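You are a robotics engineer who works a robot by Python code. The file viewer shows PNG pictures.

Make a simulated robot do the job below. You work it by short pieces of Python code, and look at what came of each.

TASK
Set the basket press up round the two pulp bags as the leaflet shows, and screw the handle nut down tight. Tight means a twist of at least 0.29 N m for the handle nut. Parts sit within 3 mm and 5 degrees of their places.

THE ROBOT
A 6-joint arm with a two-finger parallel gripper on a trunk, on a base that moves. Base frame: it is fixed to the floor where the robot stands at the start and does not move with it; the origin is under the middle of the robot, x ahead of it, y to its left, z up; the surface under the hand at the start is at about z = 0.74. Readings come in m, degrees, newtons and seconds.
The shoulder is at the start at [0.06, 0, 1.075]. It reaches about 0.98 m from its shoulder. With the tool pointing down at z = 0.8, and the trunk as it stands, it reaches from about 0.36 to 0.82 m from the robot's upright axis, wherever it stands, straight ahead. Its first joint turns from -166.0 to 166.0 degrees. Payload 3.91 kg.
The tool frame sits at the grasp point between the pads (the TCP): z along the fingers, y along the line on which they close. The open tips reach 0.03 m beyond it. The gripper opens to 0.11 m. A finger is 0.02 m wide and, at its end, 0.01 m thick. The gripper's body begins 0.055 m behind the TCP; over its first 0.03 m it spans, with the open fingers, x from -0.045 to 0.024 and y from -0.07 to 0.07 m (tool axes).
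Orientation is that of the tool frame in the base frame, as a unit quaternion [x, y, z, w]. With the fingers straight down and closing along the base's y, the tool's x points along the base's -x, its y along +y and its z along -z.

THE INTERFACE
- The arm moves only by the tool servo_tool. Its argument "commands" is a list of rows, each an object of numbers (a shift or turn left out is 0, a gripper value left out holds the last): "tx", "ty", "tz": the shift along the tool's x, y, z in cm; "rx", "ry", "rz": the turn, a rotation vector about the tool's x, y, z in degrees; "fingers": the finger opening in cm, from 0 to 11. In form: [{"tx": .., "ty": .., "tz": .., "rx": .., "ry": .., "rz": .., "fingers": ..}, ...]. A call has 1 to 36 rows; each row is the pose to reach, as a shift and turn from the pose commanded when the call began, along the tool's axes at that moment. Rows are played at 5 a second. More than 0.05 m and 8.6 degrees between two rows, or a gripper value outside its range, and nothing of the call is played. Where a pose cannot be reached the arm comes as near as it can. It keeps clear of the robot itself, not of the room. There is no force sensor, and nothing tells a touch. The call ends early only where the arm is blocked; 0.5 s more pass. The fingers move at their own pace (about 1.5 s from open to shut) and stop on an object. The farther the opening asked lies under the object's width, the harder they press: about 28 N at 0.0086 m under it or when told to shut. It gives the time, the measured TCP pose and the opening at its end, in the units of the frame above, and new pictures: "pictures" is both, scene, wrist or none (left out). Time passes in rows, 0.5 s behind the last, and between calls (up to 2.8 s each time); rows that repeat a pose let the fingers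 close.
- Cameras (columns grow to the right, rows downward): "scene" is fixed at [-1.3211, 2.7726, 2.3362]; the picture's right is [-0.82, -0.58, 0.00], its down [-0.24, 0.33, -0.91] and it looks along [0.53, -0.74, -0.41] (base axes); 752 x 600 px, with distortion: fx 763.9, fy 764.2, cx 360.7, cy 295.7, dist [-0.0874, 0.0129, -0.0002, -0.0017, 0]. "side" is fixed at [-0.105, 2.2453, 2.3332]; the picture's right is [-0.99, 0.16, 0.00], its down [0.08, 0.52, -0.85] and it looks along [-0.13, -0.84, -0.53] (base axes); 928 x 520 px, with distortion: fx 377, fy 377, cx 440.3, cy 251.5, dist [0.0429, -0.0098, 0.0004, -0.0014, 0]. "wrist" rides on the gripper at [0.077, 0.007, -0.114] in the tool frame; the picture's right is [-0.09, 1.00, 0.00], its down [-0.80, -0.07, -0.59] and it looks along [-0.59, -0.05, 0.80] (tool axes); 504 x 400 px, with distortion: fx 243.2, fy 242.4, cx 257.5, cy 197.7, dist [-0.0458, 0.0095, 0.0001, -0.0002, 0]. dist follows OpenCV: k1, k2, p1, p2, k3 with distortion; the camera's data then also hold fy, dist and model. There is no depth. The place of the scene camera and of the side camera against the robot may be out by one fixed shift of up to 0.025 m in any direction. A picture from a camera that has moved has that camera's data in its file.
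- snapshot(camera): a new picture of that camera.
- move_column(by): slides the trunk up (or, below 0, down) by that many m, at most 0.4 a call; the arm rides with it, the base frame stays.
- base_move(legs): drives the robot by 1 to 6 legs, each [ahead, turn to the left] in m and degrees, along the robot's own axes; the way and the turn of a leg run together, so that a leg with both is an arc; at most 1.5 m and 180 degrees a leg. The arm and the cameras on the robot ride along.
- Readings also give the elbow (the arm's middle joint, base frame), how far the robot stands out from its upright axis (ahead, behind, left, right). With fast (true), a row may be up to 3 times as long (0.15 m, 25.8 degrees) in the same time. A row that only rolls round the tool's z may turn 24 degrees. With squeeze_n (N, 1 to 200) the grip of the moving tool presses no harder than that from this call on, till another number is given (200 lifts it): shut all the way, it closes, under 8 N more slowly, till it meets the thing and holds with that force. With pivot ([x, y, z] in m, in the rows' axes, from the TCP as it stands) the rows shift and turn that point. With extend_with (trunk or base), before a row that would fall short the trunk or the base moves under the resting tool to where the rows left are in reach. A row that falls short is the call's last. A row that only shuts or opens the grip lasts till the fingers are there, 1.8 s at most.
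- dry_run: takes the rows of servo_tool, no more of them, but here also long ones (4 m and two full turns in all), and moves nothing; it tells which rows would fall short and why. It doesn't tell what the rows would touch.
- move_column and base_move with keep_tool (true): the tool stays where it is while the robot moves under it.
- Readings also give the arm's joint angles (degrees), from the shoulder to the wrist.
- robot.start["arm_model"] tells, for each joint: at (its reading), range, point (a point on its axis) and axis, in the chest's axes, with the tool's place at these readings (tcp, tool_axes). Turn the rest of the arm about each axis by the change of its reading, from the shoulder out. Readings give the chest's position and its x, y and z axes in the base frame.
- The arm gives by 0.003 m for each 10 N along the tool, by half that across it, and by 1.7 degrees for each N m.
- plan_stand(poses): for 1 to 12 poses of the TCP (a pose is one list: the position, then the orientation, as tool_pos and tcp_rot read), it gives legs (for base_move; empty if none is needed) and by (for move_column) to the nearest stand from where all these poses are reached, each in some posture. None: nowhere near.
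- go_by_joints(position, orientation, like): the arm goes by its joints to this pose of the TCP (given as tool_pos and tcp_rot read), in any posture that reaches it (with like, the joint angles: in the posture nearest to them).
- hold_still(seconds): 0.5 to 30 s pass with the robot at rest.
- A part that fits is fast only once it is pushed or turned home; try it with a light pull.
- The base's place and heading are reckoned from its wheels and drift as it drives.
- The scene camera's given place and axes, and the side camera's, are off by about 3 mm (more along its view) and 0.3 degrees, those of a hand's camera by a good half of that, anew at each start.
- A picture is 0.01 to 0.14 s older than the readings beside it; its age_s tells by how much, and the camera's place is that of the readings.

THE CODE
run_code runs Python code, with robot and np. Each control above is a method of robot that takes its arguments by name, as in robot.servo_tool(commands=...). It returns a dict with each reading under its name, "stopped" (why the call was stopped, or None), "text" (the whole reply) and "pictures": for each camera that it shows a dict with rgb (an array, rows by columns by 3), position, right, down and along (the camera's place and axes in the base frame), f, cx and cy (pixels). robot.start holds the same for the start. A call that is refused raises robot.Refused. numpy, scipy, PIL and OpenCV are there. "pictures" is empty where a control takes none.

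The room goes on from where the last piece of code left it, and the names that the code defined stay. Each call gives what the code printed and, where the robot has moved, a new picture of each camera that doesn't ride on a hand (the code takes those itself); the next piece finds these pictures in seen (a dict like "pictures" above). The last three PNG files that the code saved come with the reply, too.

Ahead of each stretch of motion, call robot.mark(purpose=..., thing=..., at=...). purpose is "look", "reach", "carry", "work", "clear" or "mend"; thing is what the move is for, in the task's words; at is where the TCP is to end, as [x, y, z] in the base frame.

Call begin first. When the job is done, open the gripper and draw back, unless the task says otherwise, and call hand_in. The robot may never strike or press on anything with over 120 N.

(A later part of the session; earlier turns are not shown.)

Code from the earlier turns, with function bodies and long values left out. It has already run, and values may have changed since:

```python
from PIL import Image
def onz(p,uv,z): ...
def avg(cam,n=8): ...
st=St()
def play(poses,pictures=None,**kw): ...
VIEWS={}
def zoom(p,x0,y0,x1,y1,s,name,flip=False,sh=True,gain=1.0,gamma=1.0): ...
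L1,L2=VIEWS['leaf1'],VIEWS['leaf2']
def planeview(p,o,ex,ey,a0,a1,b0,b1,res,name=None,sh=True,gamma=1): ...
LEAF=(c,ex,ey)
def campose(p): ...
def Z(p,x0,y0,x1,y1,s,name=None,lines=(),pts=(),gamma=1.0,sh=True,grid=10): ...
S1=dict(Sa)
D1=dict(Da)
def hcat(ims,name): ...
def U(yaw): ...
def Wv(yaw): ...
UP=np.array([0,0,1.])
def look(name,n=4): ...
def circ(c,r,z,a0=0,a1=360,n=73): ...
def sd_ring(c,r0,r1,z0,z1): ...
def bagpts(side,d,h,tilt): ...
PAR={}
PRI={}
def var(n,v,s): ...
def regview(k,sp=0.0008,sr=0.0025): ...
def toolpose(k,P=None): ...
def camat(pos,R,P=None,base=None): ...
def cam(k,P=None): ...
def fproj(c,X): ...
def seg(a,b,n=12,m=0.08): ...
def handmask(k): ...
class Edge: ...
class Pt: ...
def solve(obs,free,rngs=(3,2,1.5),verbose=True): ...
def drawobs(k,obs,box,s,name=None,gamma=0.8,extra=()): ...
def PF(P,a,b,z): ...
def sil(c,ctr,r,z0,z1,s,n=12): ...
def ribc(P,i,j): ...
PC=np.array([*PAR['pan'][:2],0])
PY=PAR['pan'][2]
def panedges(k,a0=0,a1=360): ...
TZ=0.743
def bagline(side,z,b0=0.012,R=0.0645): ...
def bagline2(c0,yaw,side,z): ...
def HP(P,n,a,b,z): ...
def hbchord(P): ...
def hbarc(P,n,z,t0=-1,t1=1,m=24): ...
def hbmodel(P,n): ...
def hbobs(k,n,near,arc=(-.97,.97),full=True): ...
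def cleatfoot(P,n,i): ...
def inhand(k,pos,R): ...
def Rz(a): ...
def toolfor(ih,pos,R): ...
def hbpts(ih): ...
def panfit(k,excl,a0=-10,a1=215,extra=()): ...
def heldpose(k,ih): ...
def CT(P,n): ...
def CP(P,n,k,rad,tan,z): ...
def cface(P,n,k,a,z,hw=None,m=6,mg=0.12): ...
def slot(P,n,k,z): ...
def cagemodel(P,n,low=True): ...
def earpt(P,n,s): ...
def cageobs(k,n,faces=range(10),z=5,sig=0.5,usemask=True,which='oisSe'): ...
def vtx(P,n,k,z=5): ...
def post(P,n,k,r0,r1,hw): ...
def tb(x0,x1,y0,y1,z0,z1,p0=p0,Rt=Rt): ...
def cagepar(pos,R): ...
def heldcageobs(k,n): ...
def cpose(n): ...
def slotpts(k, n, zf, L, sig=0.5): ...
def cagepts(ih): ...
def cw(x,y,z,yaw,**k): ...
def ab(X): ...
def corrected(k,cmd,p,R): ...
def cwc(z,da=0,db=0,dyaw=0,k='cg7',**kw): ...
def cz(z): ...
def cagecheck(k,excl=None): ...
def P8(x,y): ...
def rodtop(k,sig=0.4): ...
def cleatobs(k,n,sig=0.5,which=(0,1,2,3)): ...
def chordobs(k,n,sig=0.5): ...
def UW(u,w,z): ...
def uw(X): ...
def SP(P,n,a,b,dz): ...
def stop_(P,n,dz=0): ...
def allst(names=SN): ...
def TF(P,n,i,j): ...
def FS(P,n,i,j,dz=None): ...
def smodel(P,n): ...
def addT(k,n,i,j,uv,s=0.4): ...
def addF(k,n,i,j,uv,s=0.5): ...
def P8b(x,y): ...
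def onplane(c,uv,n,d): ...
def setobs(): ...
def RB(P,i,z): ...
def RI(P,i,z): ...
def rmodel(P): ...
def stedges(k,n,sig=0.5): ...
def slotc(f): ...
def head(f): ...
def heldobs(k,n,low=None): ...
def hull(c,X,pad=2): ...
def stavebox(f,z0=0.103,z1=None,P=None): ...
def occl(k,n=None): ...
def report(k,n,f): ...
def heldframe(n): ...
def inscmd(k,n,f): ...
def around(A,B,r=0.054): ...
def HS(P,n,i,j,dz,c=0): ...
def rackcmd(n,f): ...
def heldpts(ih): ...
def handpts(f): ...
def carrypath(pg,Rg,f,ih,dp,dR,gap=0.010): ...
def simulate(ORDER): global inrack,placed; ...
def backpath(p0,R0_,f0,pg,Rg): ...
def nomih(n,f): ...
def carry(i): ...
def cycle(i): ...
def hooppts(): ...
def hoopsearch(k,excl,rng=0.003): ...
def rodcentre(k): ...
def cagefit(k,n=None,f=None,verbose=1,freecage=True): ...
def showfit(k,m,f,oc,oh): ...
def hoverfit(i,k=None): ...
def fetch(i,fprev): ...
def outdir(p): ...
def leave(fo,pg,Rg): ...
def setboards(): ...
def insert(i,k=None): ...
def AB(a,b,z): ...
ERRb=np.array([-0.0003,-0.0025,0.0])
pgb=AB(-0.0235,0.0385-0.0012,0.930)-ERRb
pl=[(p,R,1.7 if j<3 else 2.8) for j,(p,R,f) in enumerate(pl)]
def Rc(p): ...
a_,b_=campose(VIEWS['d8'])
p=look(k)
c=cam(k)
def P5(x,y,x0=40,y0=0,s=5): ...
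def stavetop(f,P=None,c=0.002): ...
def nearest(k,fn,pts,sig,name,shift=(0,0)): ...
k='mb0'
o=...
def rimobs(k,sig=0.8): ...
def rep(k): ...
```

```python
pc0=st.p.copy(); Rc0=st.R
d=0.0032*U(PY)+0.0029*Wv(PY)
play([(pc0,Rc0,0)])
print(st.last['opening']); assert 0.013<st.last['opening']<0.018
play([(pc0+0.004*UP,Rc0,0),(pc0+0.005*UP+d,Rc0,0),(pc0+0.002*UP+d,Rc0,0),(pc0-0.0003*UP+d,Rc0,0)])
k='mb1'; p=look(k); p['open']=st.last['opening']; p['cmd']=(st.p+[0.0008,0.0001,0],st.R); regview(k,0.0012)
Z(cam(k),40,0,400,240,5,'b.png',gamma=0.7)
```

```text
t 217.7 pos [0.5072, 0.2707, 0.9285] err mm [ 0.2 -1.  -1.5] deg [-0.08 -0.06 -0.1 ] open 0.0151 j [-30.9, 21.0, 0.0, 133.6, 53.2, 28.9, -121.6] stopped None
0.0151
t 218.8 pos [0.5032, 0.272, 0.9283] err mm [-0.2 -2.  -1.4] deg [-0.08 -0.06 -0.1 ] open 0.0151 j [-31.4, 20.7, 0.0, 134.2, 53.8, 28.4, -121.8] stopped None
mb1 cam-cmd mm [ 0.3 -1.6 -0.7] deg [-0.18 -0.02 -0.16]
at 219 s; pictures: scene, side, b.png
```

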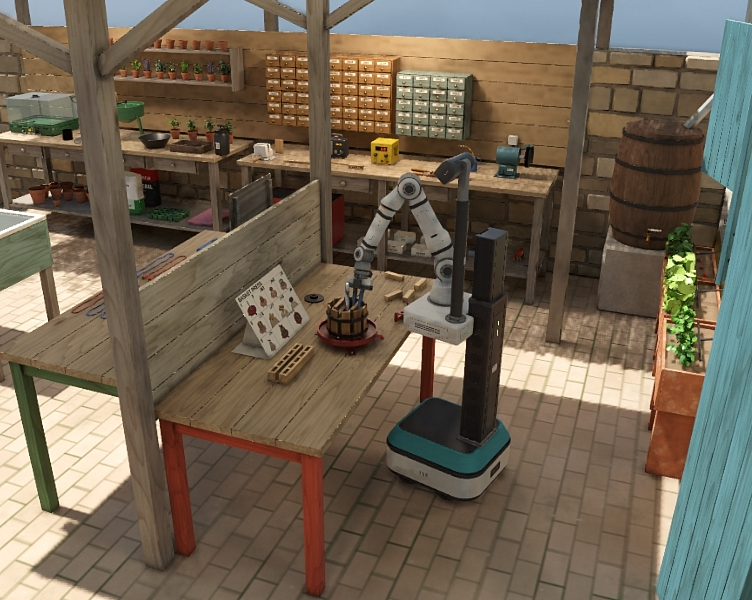

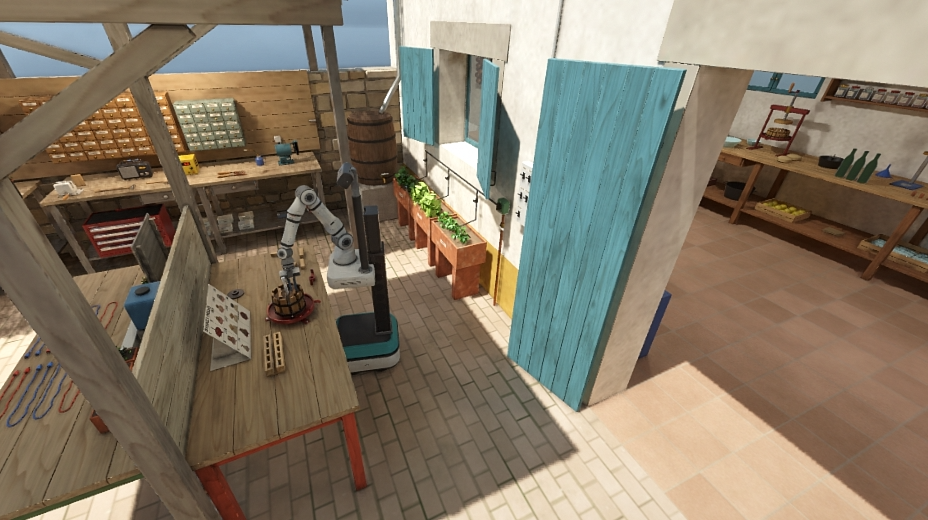

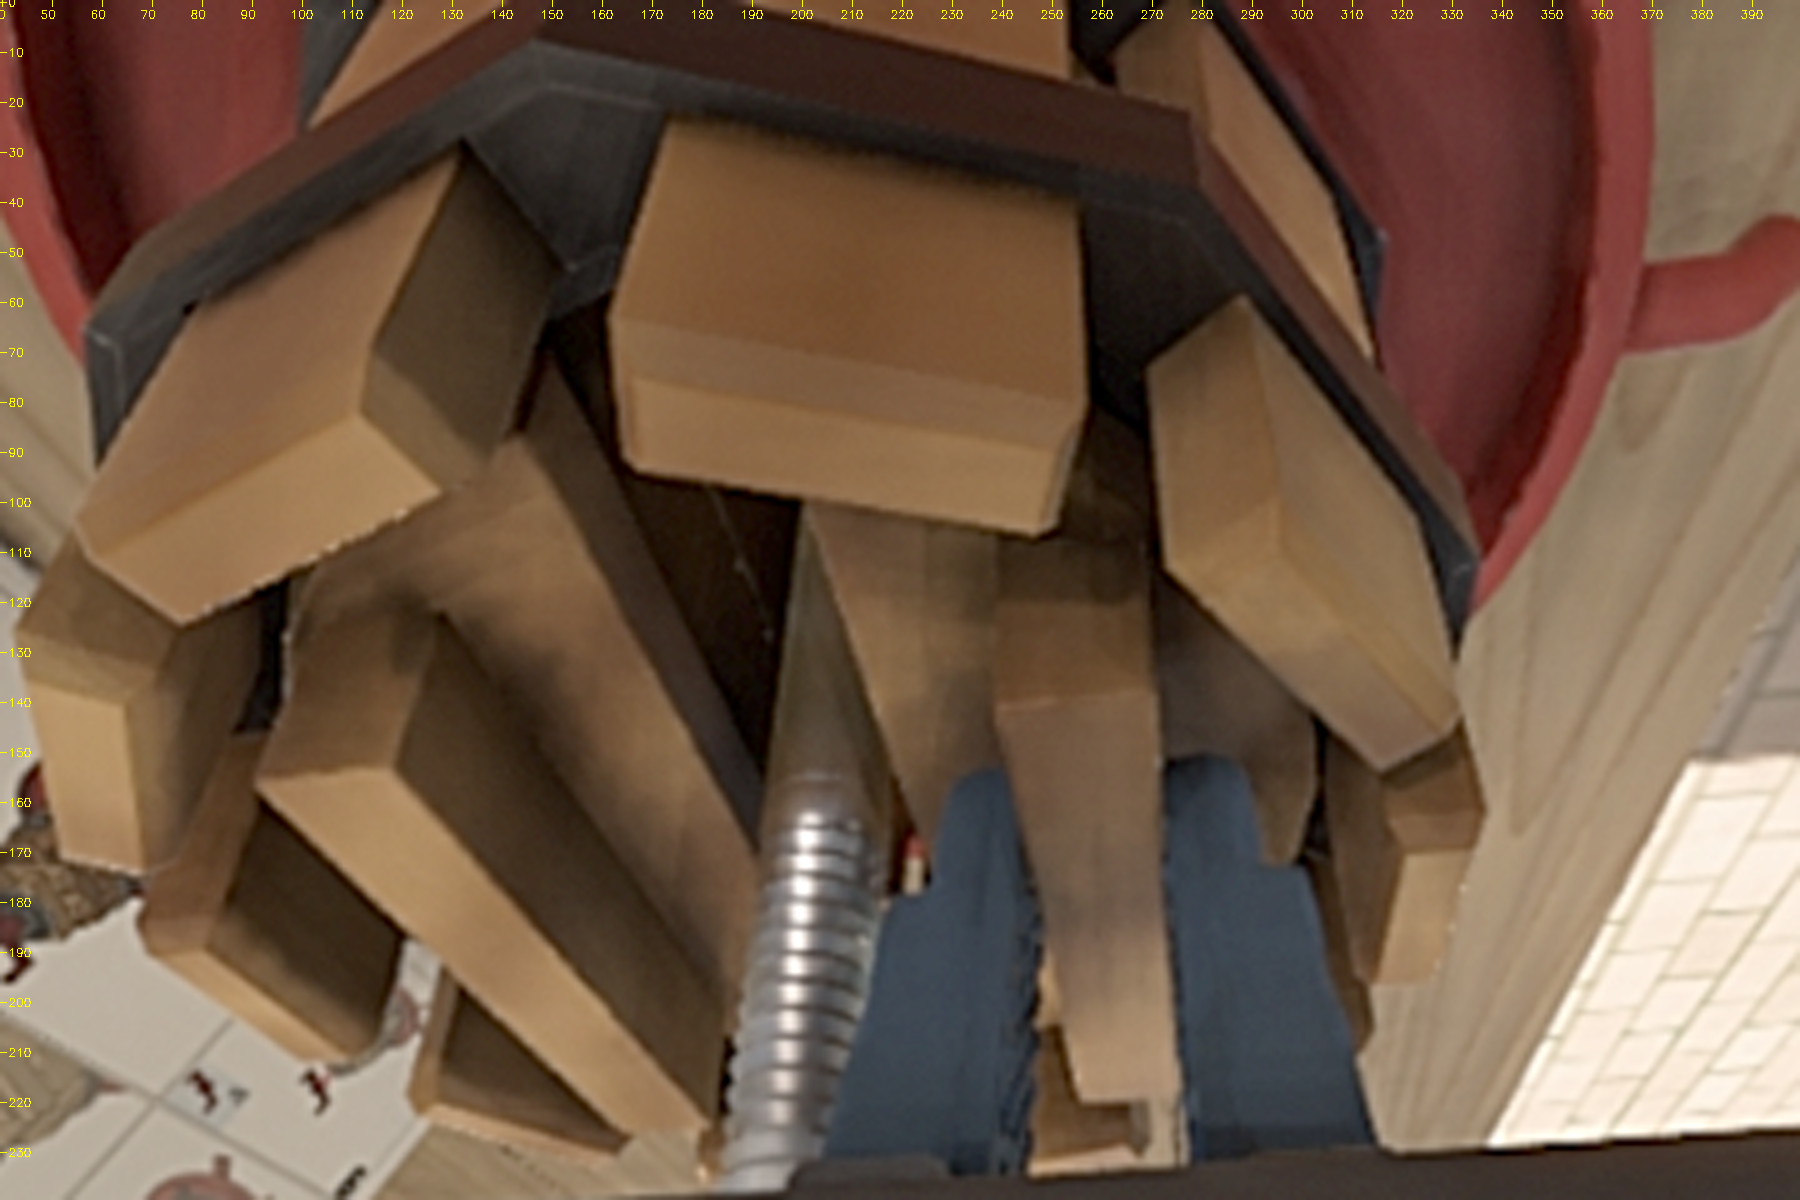

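```python
k='mb1'; o=[]
var('hN',[PC[0],PC[1],194.7,0.884],[0.002,0.002,1.5,0.0004]); var('hF',PAR['hF1'],[0.0003,0.0003,0.2,0.0004]); var('cF',PAR['cF'],[0.0003,0.0003,0.2,0.0002,0.02,0.02]); var('stz',PAR['stz'],0.0002)
o+=nearest(k,lambda P:hbmodel(P,'hF')[1],[P5(*q) for q in((258,784),(394,767),(627,1134),(708,1129))],0.5,'hF')
o+=nearest(k,lambda P:hbmodel(P,'hN')[1],[P5(*q) for q in((998,707),(1157,690),(1081,1103),(1177,1099))],0.5,'hN')
for f,pts in{5:((360,413),(95,561),(178,623),(440,492)),4:((632,376),(1052,449),(1040,536),(640,470)),6:((33,686),(126,706),(143,873),(62,857)),3:((1279,560),(1203,604),(1380,773),(1445,737)),7:((205,952),(150,953),(303,1062),(350,1058)),2:((1405,851),(1468,848),(1434,981),(1378,983))}.items():
    o+=nearest(k,lambda P,f=f:stavetop(f,P),[P5(*q) for q in pts],1.3,'s%d_'%f)
o.append(rimobs(k)); o.append(Edge(k,lambda P,c:sil(c,PC,0.009,0.905,0.945,-1,8),name='rodl',sig=1.0,thr=4,usemask=False))
solve(o,['v_'+k,'hN','hF','cF','stz'],rngs=(4,2,1.5),verbose=1)
rep(k)
drawobs(k,o,(40,0,400,240),5,'c.png',gamma=0.7)
```

```text
v_mb1 [0.0002 0.0004 0.0008 0.0011 0.0013 0.0004] +- [0.0002 0.0003 0.0002 0.0017 0.0011 0.002 ]
hN [  0.5364   0.3003 194.6291   0.884 ] +- [0.0003 0.0006 0.2425 0.0003]
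hF [ 0.5366  0.3014 14.9749  0.884 ] +- [0.0002 0.0003 0.1685 0.0003]
cF [  0.5371   0.3009 104.951    0.7849  -0.0108  -0.0001] +- [0.0002 0.0002 0.1376 0.0002 0.0199 0.0198]
stz [0.1354] +- [0.0002]
cage [ -0.4  -0.1 784.9] 104.95 hN [ -0.8   0.7 884. ] 194.6 hF [  0.1   0.2 884. ] 15.0
tool [-18.9  39.  929.7] true-cmd [ 0.5 -0.8  0. ] [-0.03  0.05 -0.07] y axis heading -165.45 y up 0.0007
at 219 s; pictures: c.png
```

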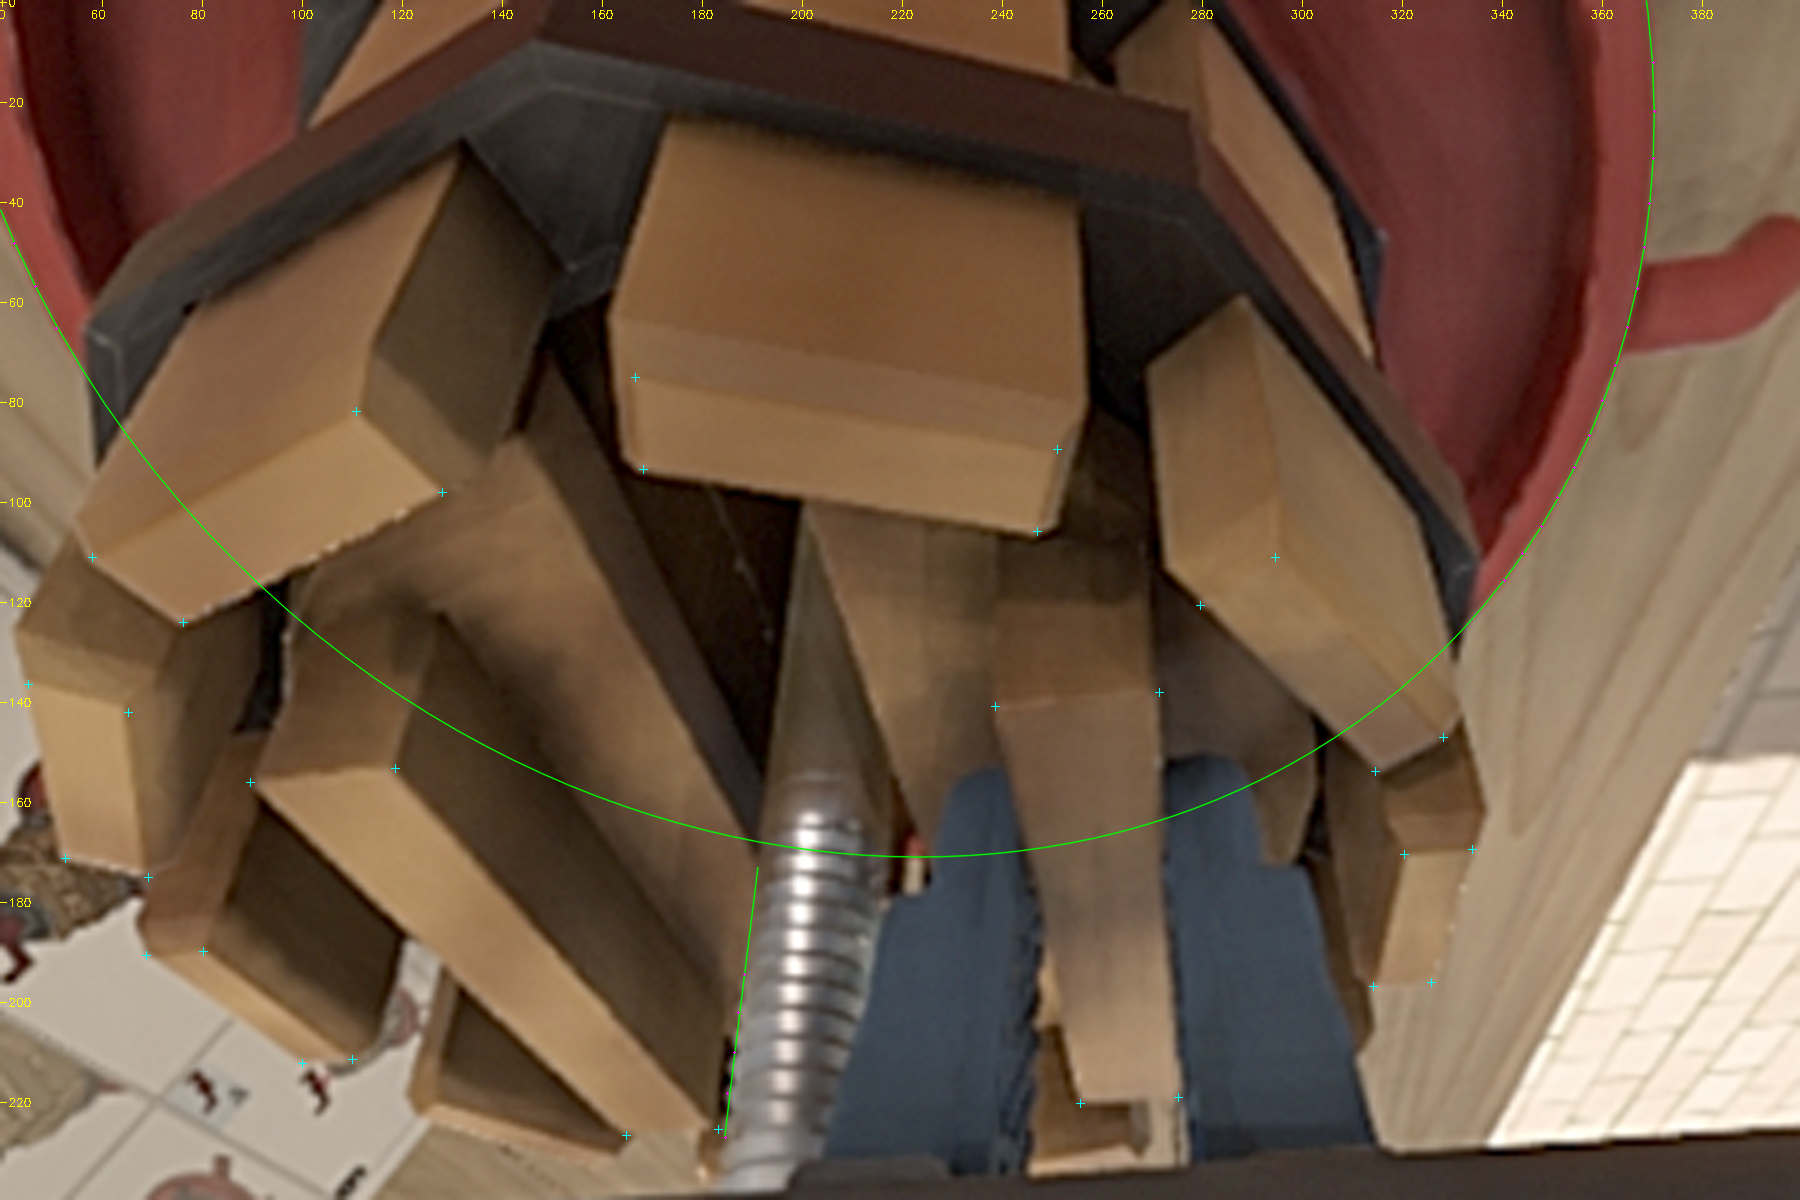

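```python
def fixedviews():
    S=avg('scene')[0]; D=avg('side')[0]
    for c,c0 in((S,S1),(D,D1)):
        for k in('position','right','down','along'): c[k]=c0[k]
    return S,D
Sn,Dn=fixedviews()
a=Z(Sn,375,262,440,325,14); b=Z(Dn,262,238,322,290,16); hcat([a,b],'a.png')
BX=np.array([[0.63,-0.20,0.77],[0.565,-0.25,0.77],[0.60,-0.42,0.77],[0.76,-0.42,0.77],[0.94,0.04,0.75],[0.45,-0.04,0.77]])
for k in VIEWS:
    if 'v_'+k not in PAR: continue
    c=cam(k); uv=fproj(c,BX); d=BX-c['position']; ang=np.degrees(np.arccos((d@c['along'])/np.linalg.norm(d,axis=1)))
    ok=(uv[:,0]>5)&(uv[:,0]<499)&(uv[:,1]>5)&(uv[:,1]<232)&(ang<55)
    if ok.any(): print(k,c['position'].round(2),VIEWS[k].get('base'),{i:uv[i].round(0).tolist() for i in np.where(ok)[0].tolist()})
```

```text
w0 [0.38 0.04 1.24] [ 0.0032 -0.0028 -0.2   ] {0: [163.0, 171.0], 1: [130.0, 146.0], 2: [65.0, 167.0], 3: [98.0, 220.0], 5: [219.0, 77.0]}
bagB0 [0.72 0.09 1.07] [ 0.1472  0.002  -0.2   ] {4: [187.0, 54.0]}
bagB1 [0.8  0.16 0.95] [ 0.1472  0.002  -0.2   ] {4: [71.0, 39.0]}
bagA1 [ 0.86 -0.18  0.95] [ 0.1472  0.002  -0.2   ] {4: [492.0, 26.0]}
hb2a [ 0.78 -0.43  0.92] [ 0.1472  0.002  -0.2   ] {0: [341.0, 163.0], 1: [418.0, 143.0], 4: [129.0, 211.0], 5: [386.0, 212.0]}
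hb2b [ 0.77 -0.38  0.85] [ 0.1472  0.002  -0.2   ] {0: [368.0, 207.0], 1: [477.0, 186.0]}
cg1 [ 0.79 -0.05  1.02] [ 0.1472  0.002  -0.2   ] {4: [115.0, 99.0]}
cg2 [ 0.8  -0.05  0.96] [ 0.1472  0.002  -0.2   ] {4: [81.0, 116.0]}
cg3 [ 0.79 -0.05  1.  ] [ 0.1472  0.002  -0.2   ] {4: [104.0, 104.0]}
cg4 [ 0.79 -0.05  0.96] [ 0.1472  0.002  -0.2   ] {4: [79.0, 118.0]}
cg5 [ 0.8  -0.05  0.92] [ 0.1472  0.002  -0.2   ] {4: [23.0, 145.0]}
cg6 [ 0.81 -0.05  0.96] [ 0.1472  0.002  -0.2   ] {4: [43.0, 132.0]}
h4 [0.51 0.2  1.15] [ 0.1472  0.002  -0.2   ] {4: [95.0, 188.0]}
d4 [0.5  0.19 1.03] [ 0.1472  0.002  -0.2   ] {4: [63.0, 230.0]}
h5 [0.42 0.33 1.15] [ 0.1472  0.002  -0.2   ] {4: [30.0, 196.0]}
h6 [0.64 0.21 1.13] [ 0.1472  0.002  -0.2   ] {5: [440.0, 72.0]}
d6 [0.64 0.21 1.02] [ 0.1472  0.002  -0.2   ] {5: [486.0, 113.0]}
at 219 s; pictures: a.png
```

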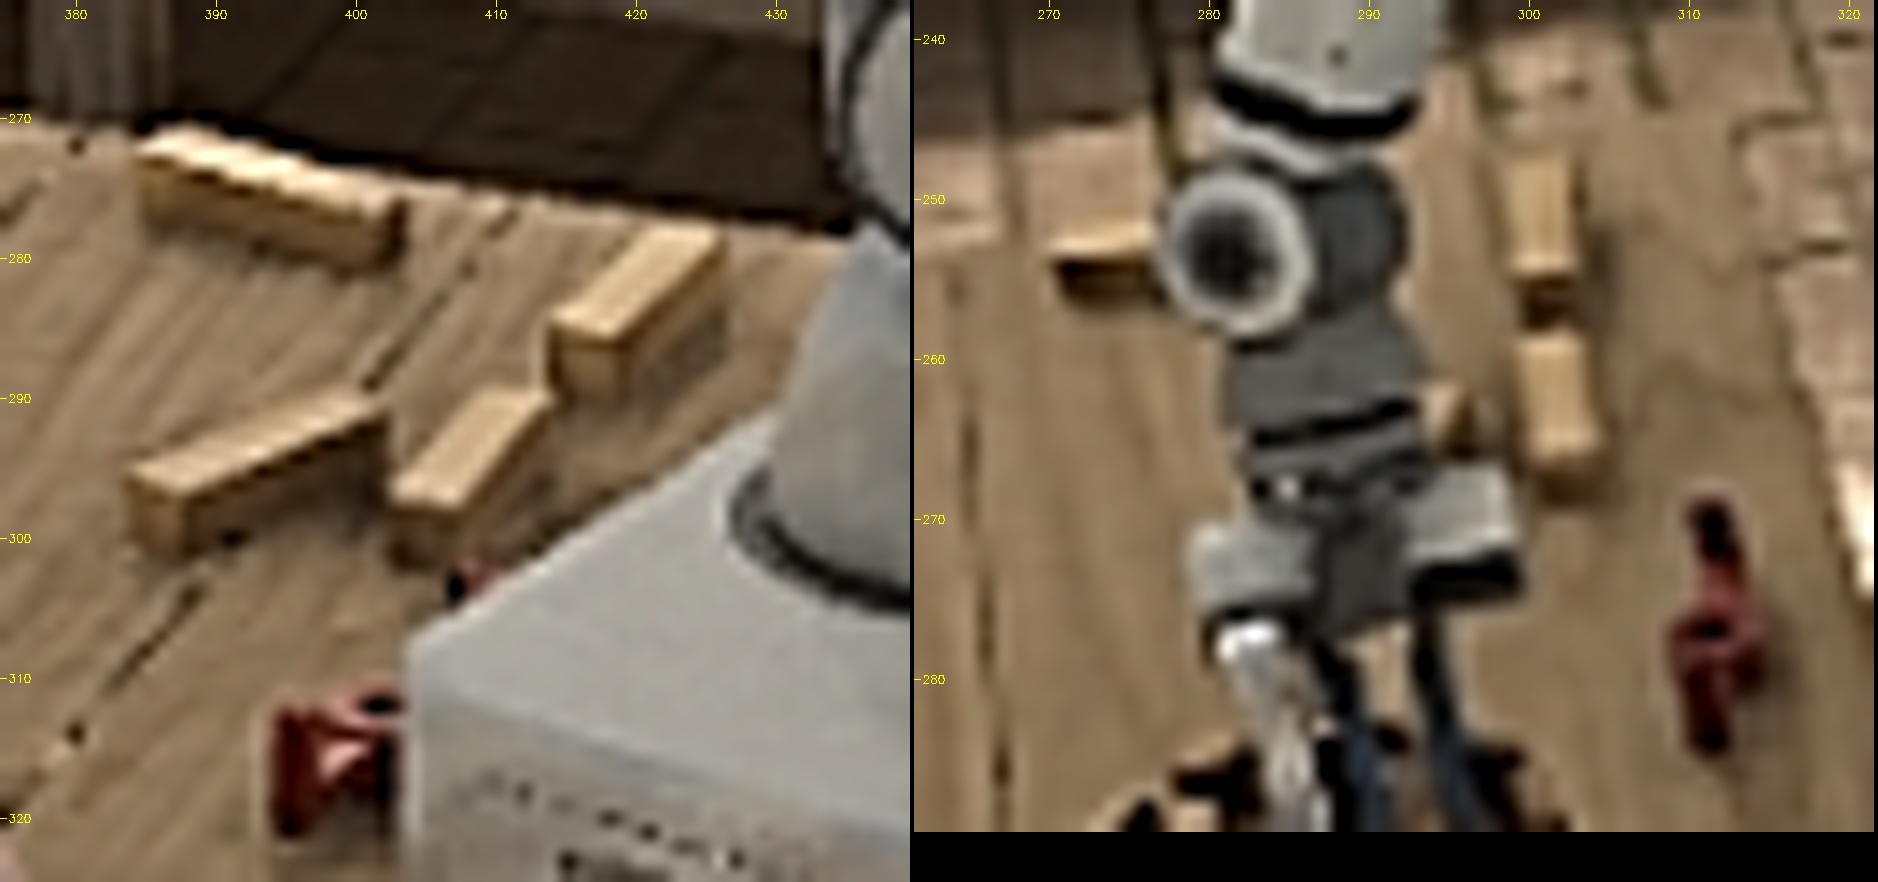

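```python
Z(cam('w0'),30,110,200,240,10,'a.png',gamma=0.85)
Z(cam('hb2a'),290,95,504,240,8,'b.png',gamma=0.85)
Z(cam('hb2b'),310,130,504,240,9,'c.png',gamma=0.85)
```

```text
at 219 s; pictures: a.png, b.png, c.png
```

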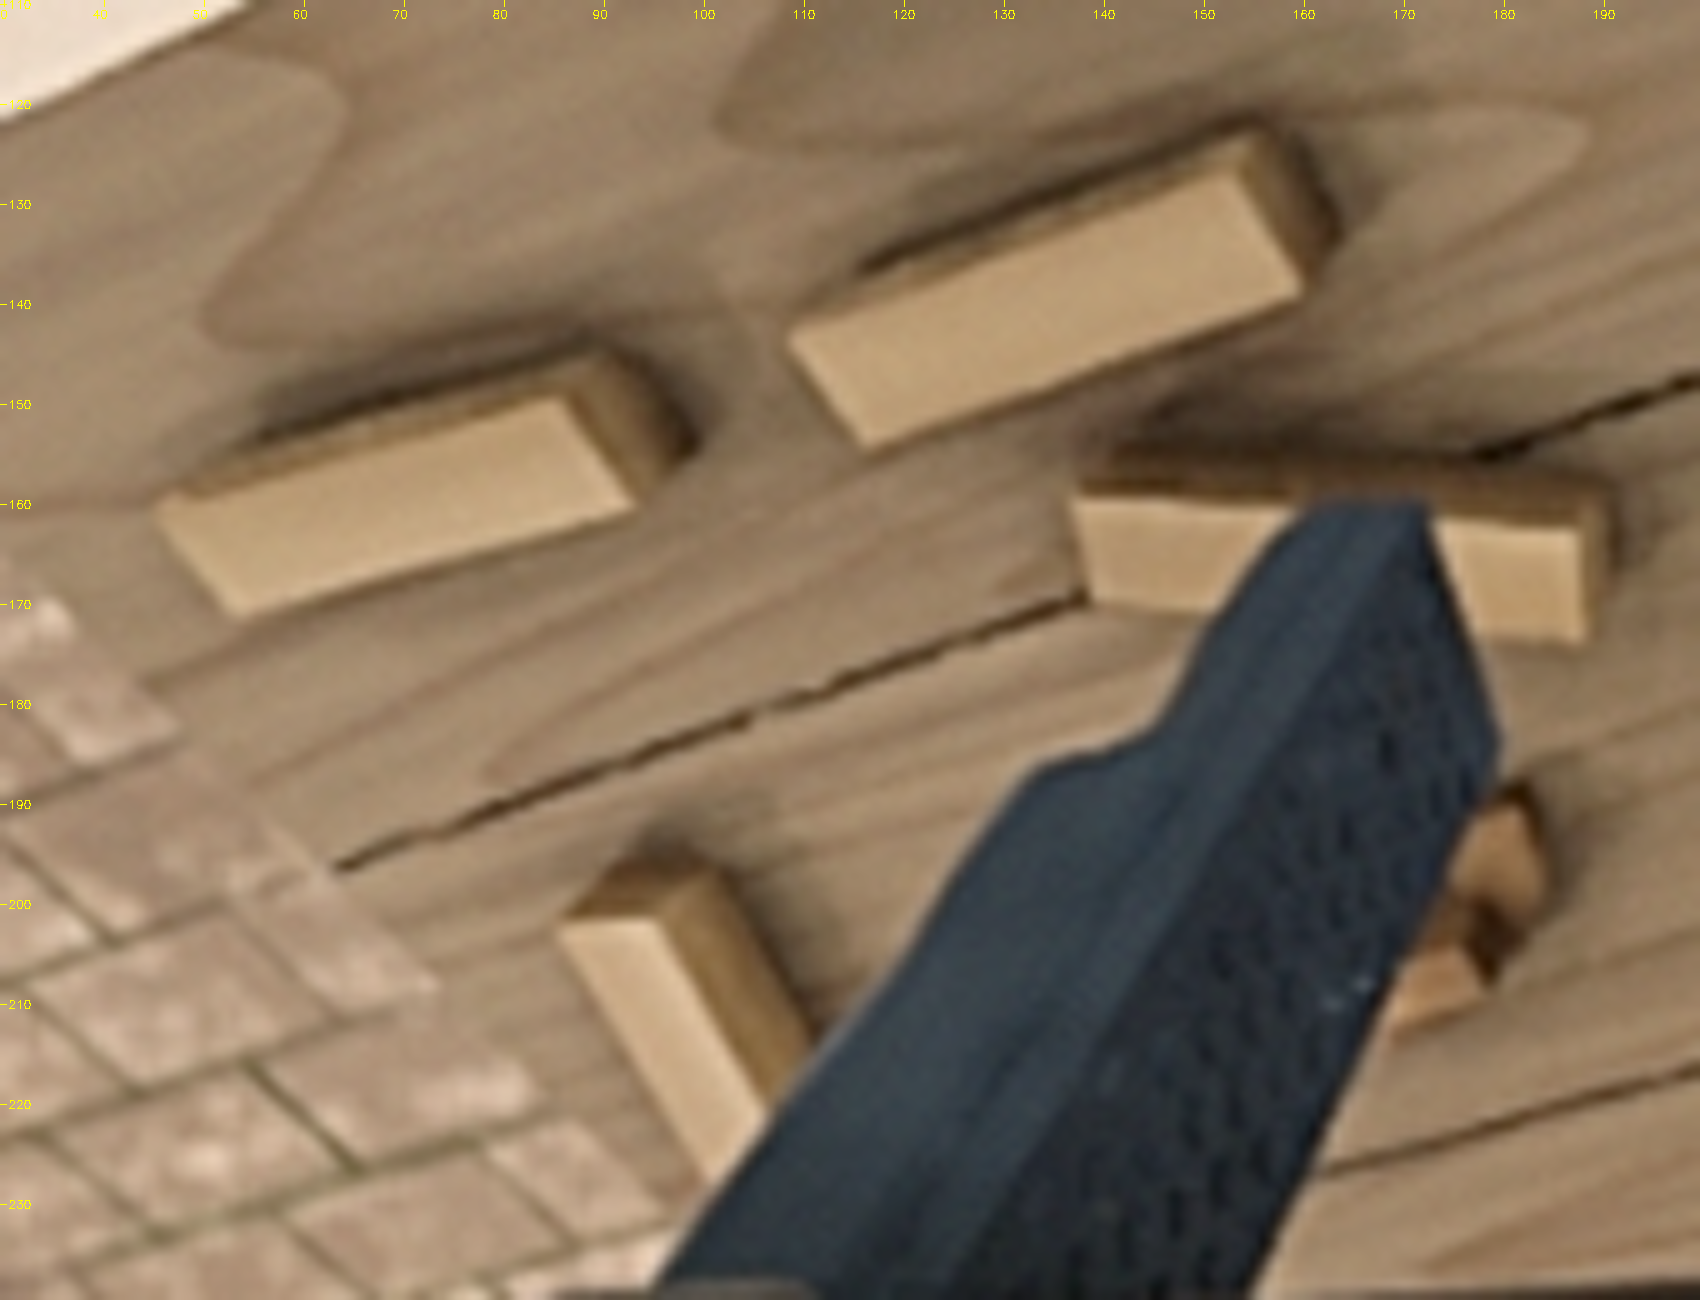

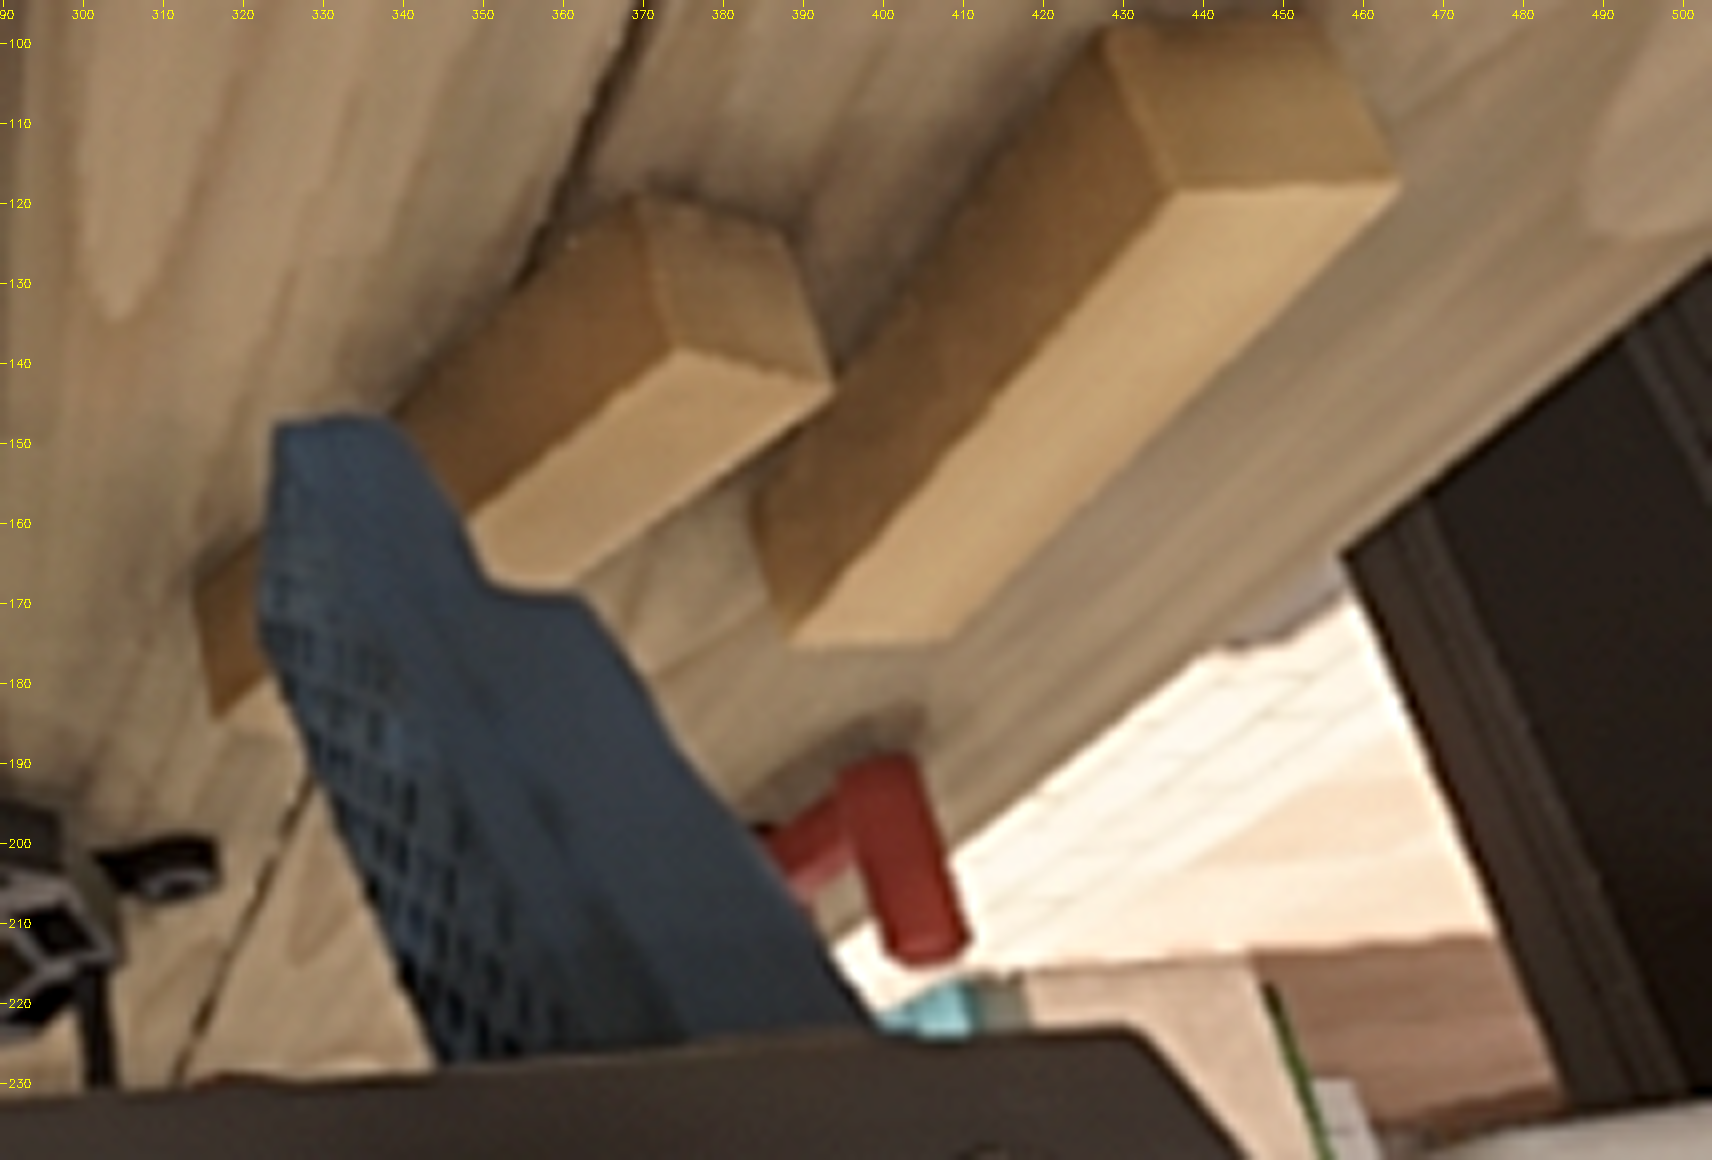

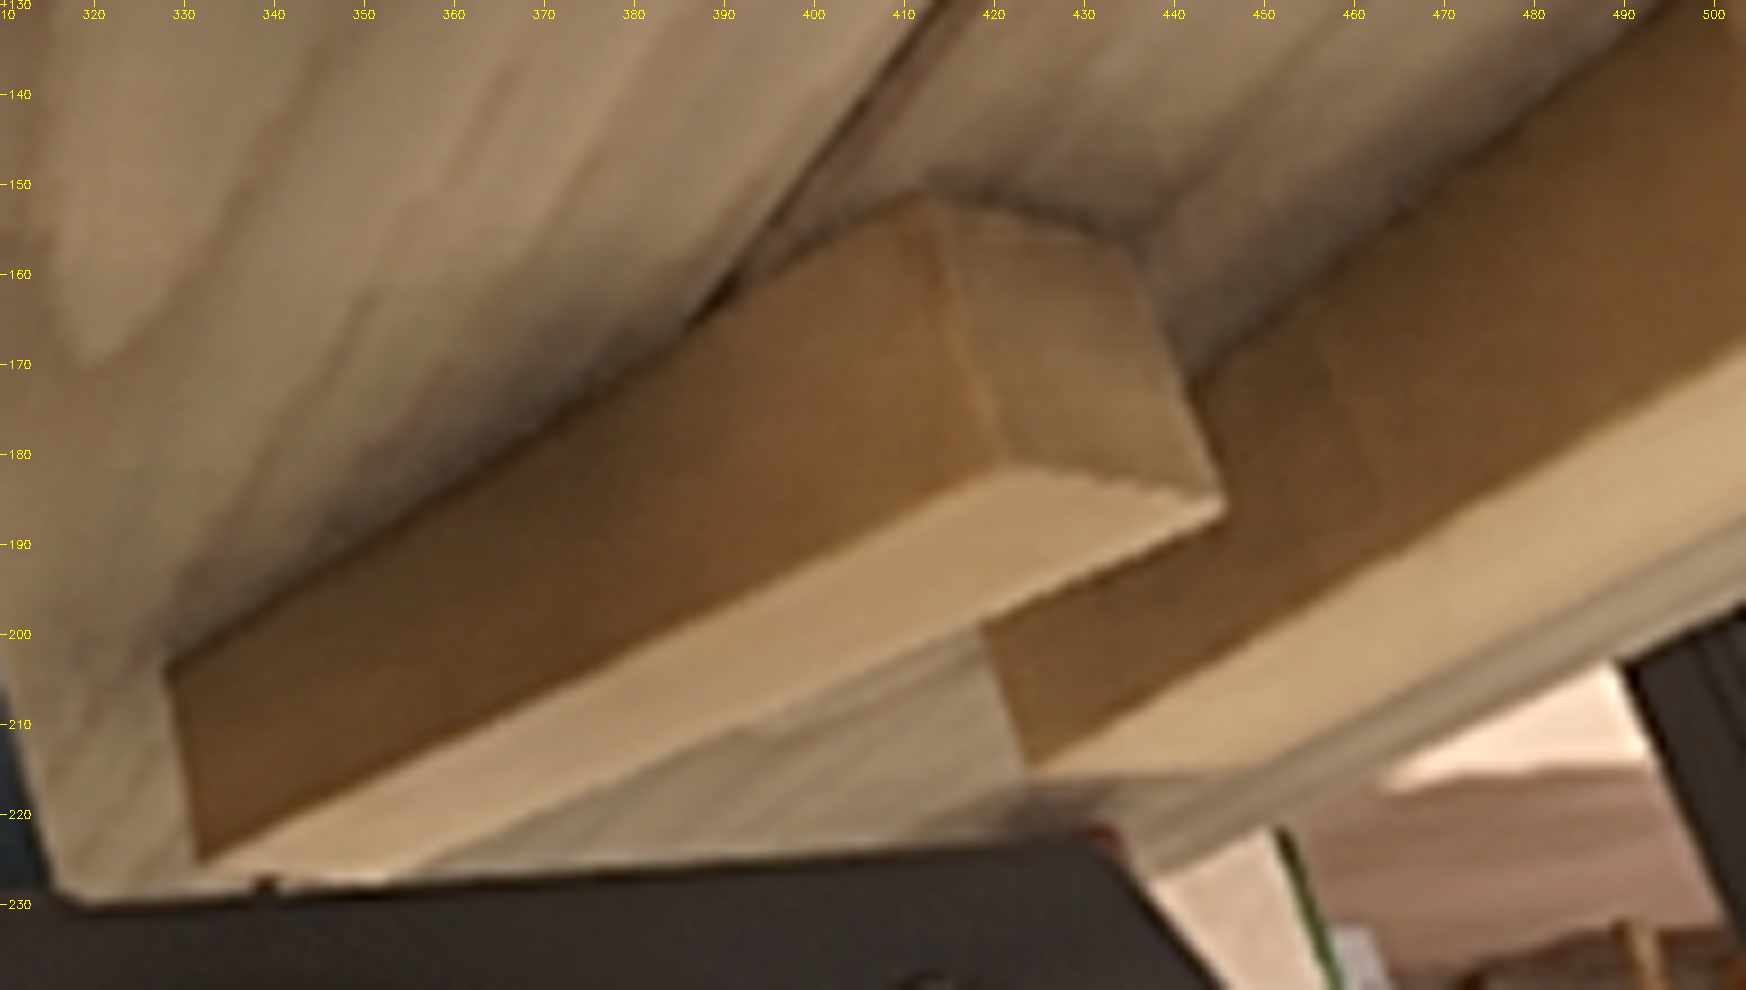

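```python
var('bd',[0.055,0.0135,0.028],[0.006,0.003,0.004])
for n,v in(('B0',[0.63,-0.20,80]),('B1',[0.565,-0.25,104]),('B2',[0.60,-0.42,98]),('B3',[0.76,-0.42,5])): var(n,v+[TZ],[0.03,0.03,15,0.0003])
def BP(P,n,i,j,z): x,y,t,z0=P[n][:4]; return np.array([x,y,z0])+i*P['bd'][0]*U(t)+j*P['bd'][1]*Wv(t)+z*P['bd'][2]*UP
CS=((1,1),(1,-1),(-1,-1),(-1,1),(1,1))
def bring(P,n,z): return np.array([BP(P,n,i,j,z) for i,j in CS])
def bmodel(P,n): A=bring(P,n,1);B=bring(P,n,0); return [A,B]+[np.array([A[i],B[i]]) for i in range(4)]
D_={'w0':((30,110,10),{'B1':([(786,343),(1231,172),(1303,291),(866,451)],[(1262,127),(1334,241)]),'B2':([(155,512),(559,399),(638,505),(236,618)],[(601,352),(688,452)]),'B0':([(1073,497),(1579,530),(1586,643),(1092,600)],[]),'B3':([(556,925),(652,920)],[(620,866),(716,866)])}),
 'hb2a':((290,95,8),{'B0':([(680,347),(836,385),(216,718)],[(640,200),(785,238),(194,575)]),'B1':([(1179,190),(1401,179),(955,640),(790,645)],[(1106,30),(752,510)])}),
 'hb2b':((310,130,9),{'B0':([(1009,464),(1228,502),(202,864)],[(925,195),(1135,243),(167,670)]),'B1':([(1030,772)],[])})}
for k,(fr,dd) in D_.items():
    for n,(T,B) in dd.items():
        X=[np.ravel(onz(cam(k),P5(*q,*fr),TZ+0.028)) for q in T]; print(k,n,np.round(X,4)[:,:2].tolist())
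for q in((384.5,272.3),(388.2,270.4),(403.6,275.6),(400.3,277.4)): print(np.ravel(onz(Sn,q,TZ+0.028)).round(3))
```

```text
w0 B1 [[0.5548, -0.2942], [0.5282, -0.1875], [0.5541, -0.181], [0.5806, -0.2877]]
w0 B2 [[0.5794, -0.456], [0.5623, -0.3495], [0.5883, -0.3445], [0.607, -0.4534]]
w0 B0 [[0.5956, -0.2466], [0.6137, -0.1382], [0.642, -0.144], [0.621, -0.2521]]
w0 B3 [[0.6986, -0.423], [0.6992, -0.3975]]
hb2a B0 [[0.6195, -0.2521], [0.593, -0.2476], [0.6379, -0.144]]
hb2a B1 [[0.5777, -0.288], [0.552, -0.2939], [0.5217, -0.1854], [0.5501, -0.1804]]
hb2b B0 [[0.6212, -0.2538], [0.5951, -0.2496], [0.6399, -0.1476]]
hb2b B1 [[0.5548, -0.1847]]
[ 0.799 -0.388  0.771]
[ 0.797 -0.422  0.771]
[ 0.692 -0.408  0.771]
[ 0.693 -0.378  0.771]
at 219 s; pictures: none, as the robot has not moved
```

```python
for n,v in(('B0',[0.617,-0.196,80.5]),('B1',[0.553,-0.237,104]),('B2',[0.584,-0.401,99.5]),('B3',[0.753,-0.411,-1])): var(n,v+[TZ],[0.01,0.01,4,0.0003])
ob_=[]
for k,(fr,dd) in D_.items():
    for n,(T,B) in dd.items():
        ob_+=nearest(k,lambda P,n=n:bring(P,n,1),[P5(*q,*fr) for q in T],0.5,n+'t')+nearest(k,lambda P,n=n:bring(P,n,0),[P5(*q,*fr) for q in B],0.8,n+'b')
for k in('w0','hb2a','hb2b'): var('v_'+k,PAR['v_'+k],[0.002 if k=='w0' else 0.0007]*3+[0.002]*3)
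solve(ob_,['bd','B0','B1','B2','B3','v_w0','v_hb2a','v_hb2b'],rngs=(0,),verbose=1)
print(LEAF)
im=planeview(L2,*LEAF,-0.0,0.0,0,0,0.0005) if False else None
a=zoom(VIEWS['leaf2'],305,65,410,155,12,flip=True) if False else None
```

```text
bd [0.055  0.0134 0.026 ] +- [0.0003 0.0002 0.0003]
B0 [ 0.6149 -0.1949 79.8704  0.7431] +- [0.0008 0.0009 0.314  0.0003]
B1 [  0.5508  -0.2373 104.0318   0.7432] +- [0.0009 0.0008 0.2786 0.0003]
B2 [ 0.581  -0.4014 99.5716  0.743 ] +- [0.0012 0.0013 0.5256 0.0003]
B3 [ 0.7511 -0.4109 -1.0561  0.743 ] +- [0.0015 0.0029 2.6116 0.0003]
v_w0 [-0.0029  0.0012 -0.0006  0.0002  0.0015 -0.0001] +- [0.0013 0.0013 0.0015 0.0018 0.0019 0.0019]
v_hb2a [ 0.0003 -0.0003 -0.0008  0.0014 -0.0018 -0.0001] +- [0.0006 0.0006 0.0006 0.0018 0.0018 0.0018]
v_hb2b [ 0.0002  0.0002 -0.0007 -0.0036 -0.0011  0.0001] +- [0.0006 0.0006 0.0005 0.0019 0.0019 0.0019]
(array([0.824 , 0.4213, 0.8663]), array([ 0.3068, -0.9518,  0.    ]), array([0.5329, 0.1718, 0.8285]))
at 219 s; pictures: none, as the robot has not moved
```

```python
planeview(L2,*LEAF,-0.24,0.20,-0.16,0.18,0.00024,name='a.png')
print(L2['position'],L2['along'])
```

```text
[0.6752 0.3975 1.0418] [ 0.8067  0.1619 -0.5684]
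at 219 s; pictures: a.png
```

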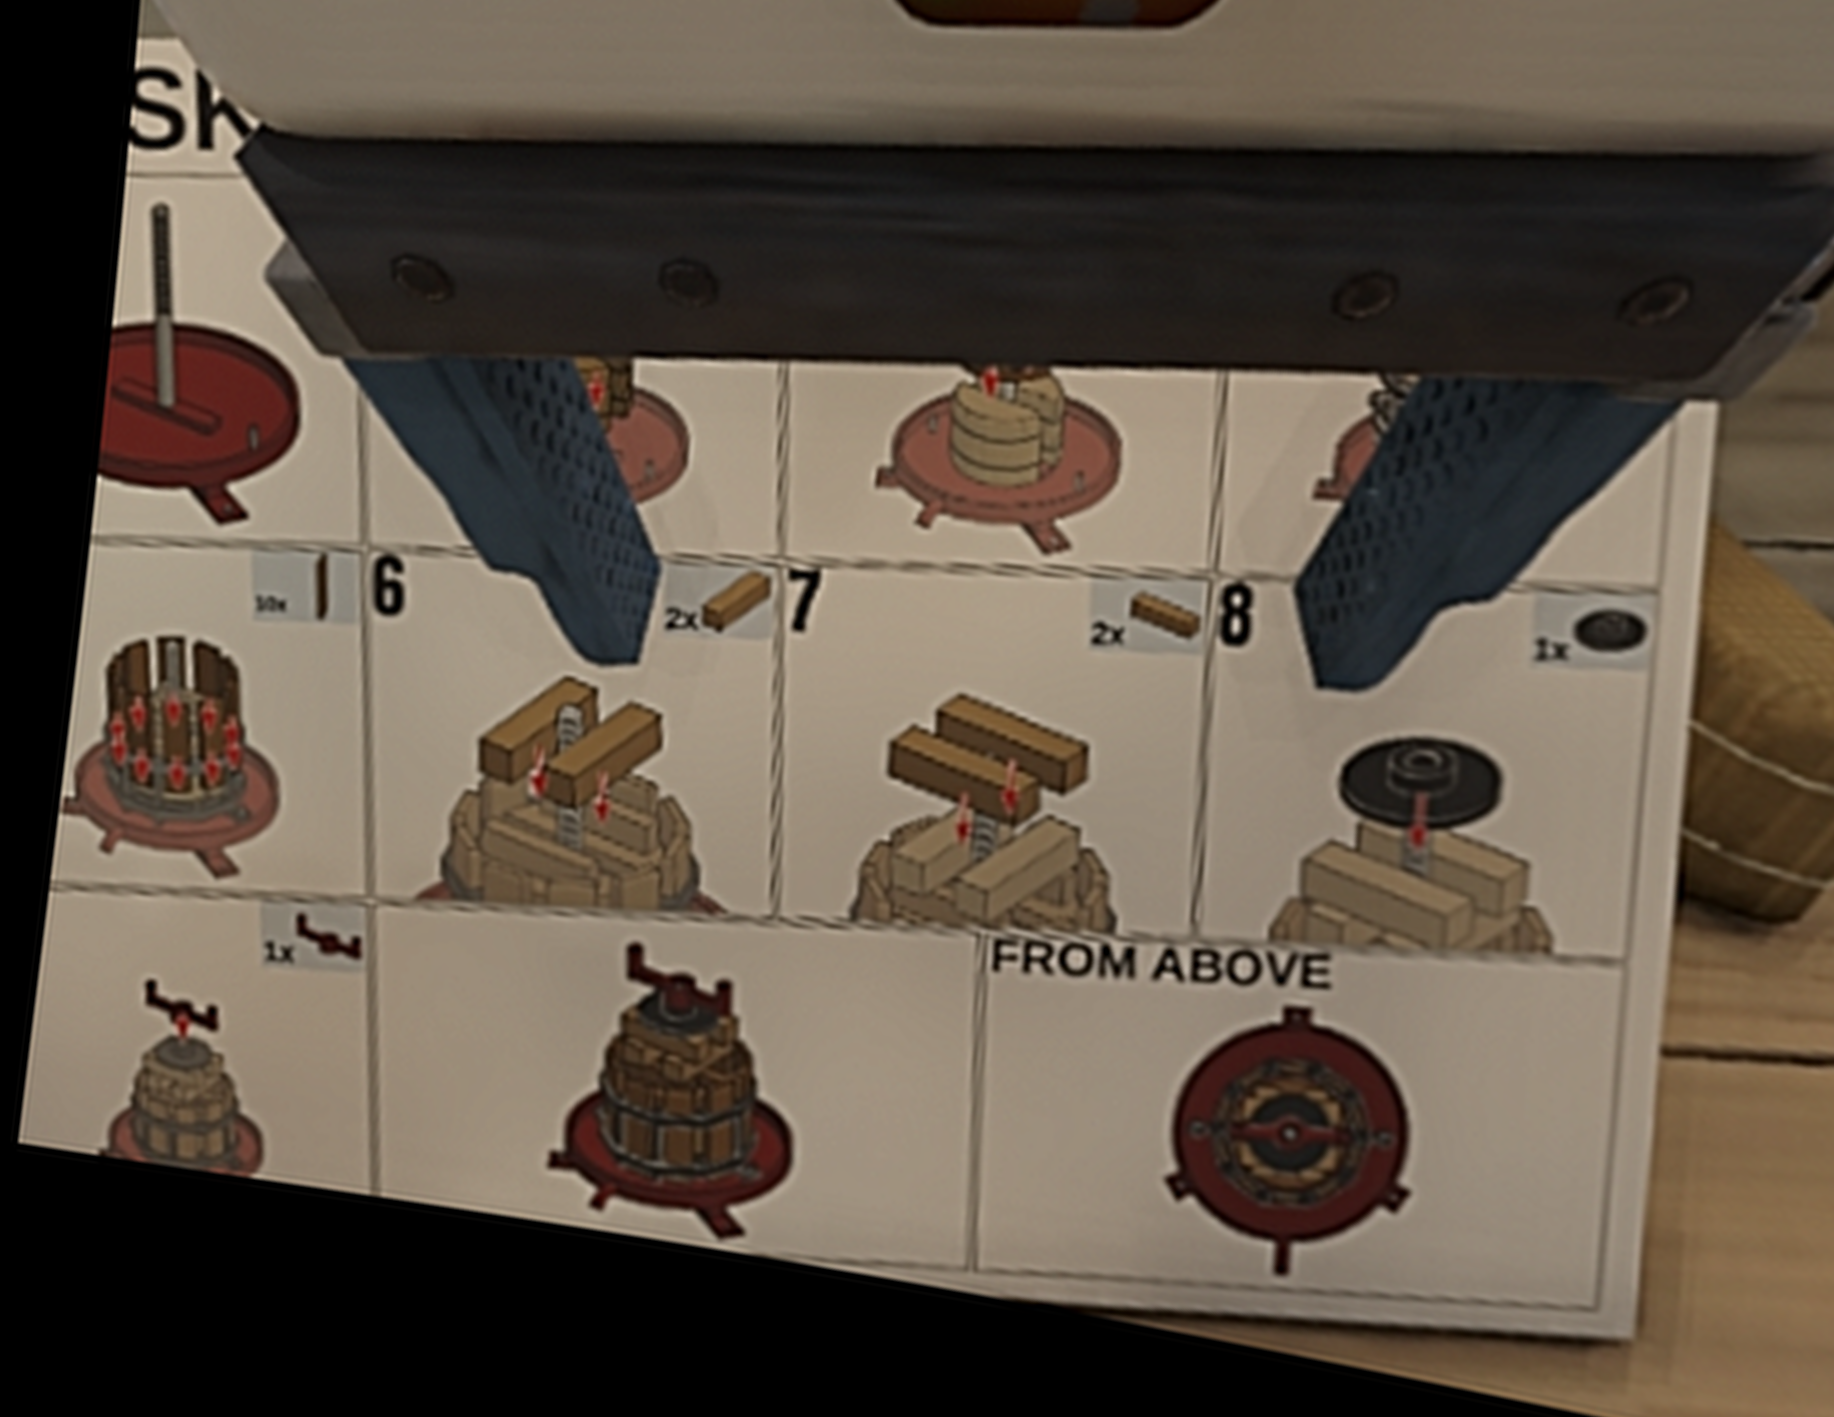

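```python
def LV(x0,y0,x1,y1,res=0.00006,name=None):
    a0,a1=-0.24+x0*0.00024,-0.24+x1*0.00024; b1,b0=0.18-y0*0.00024,0.18-y1*0.00024
    im=planeview(L2,*LEAF,a0,a1,b0,b1,res); im=np.clip((im.astype(float)-20)*1.5,0,255).astype(np.uint8)
    if name: Image.fromarray(im).save(name)
    return im
I6=LV(430,660,720,910,0.00005,'a.png'); I7=LV(840,680,1130,930,0.00005,'b.png'); I8=LV(1260,720,1570,960,0.00005,'c.png')
```

```text
at 219 s; pictures: a.png, b.png, c.png
```

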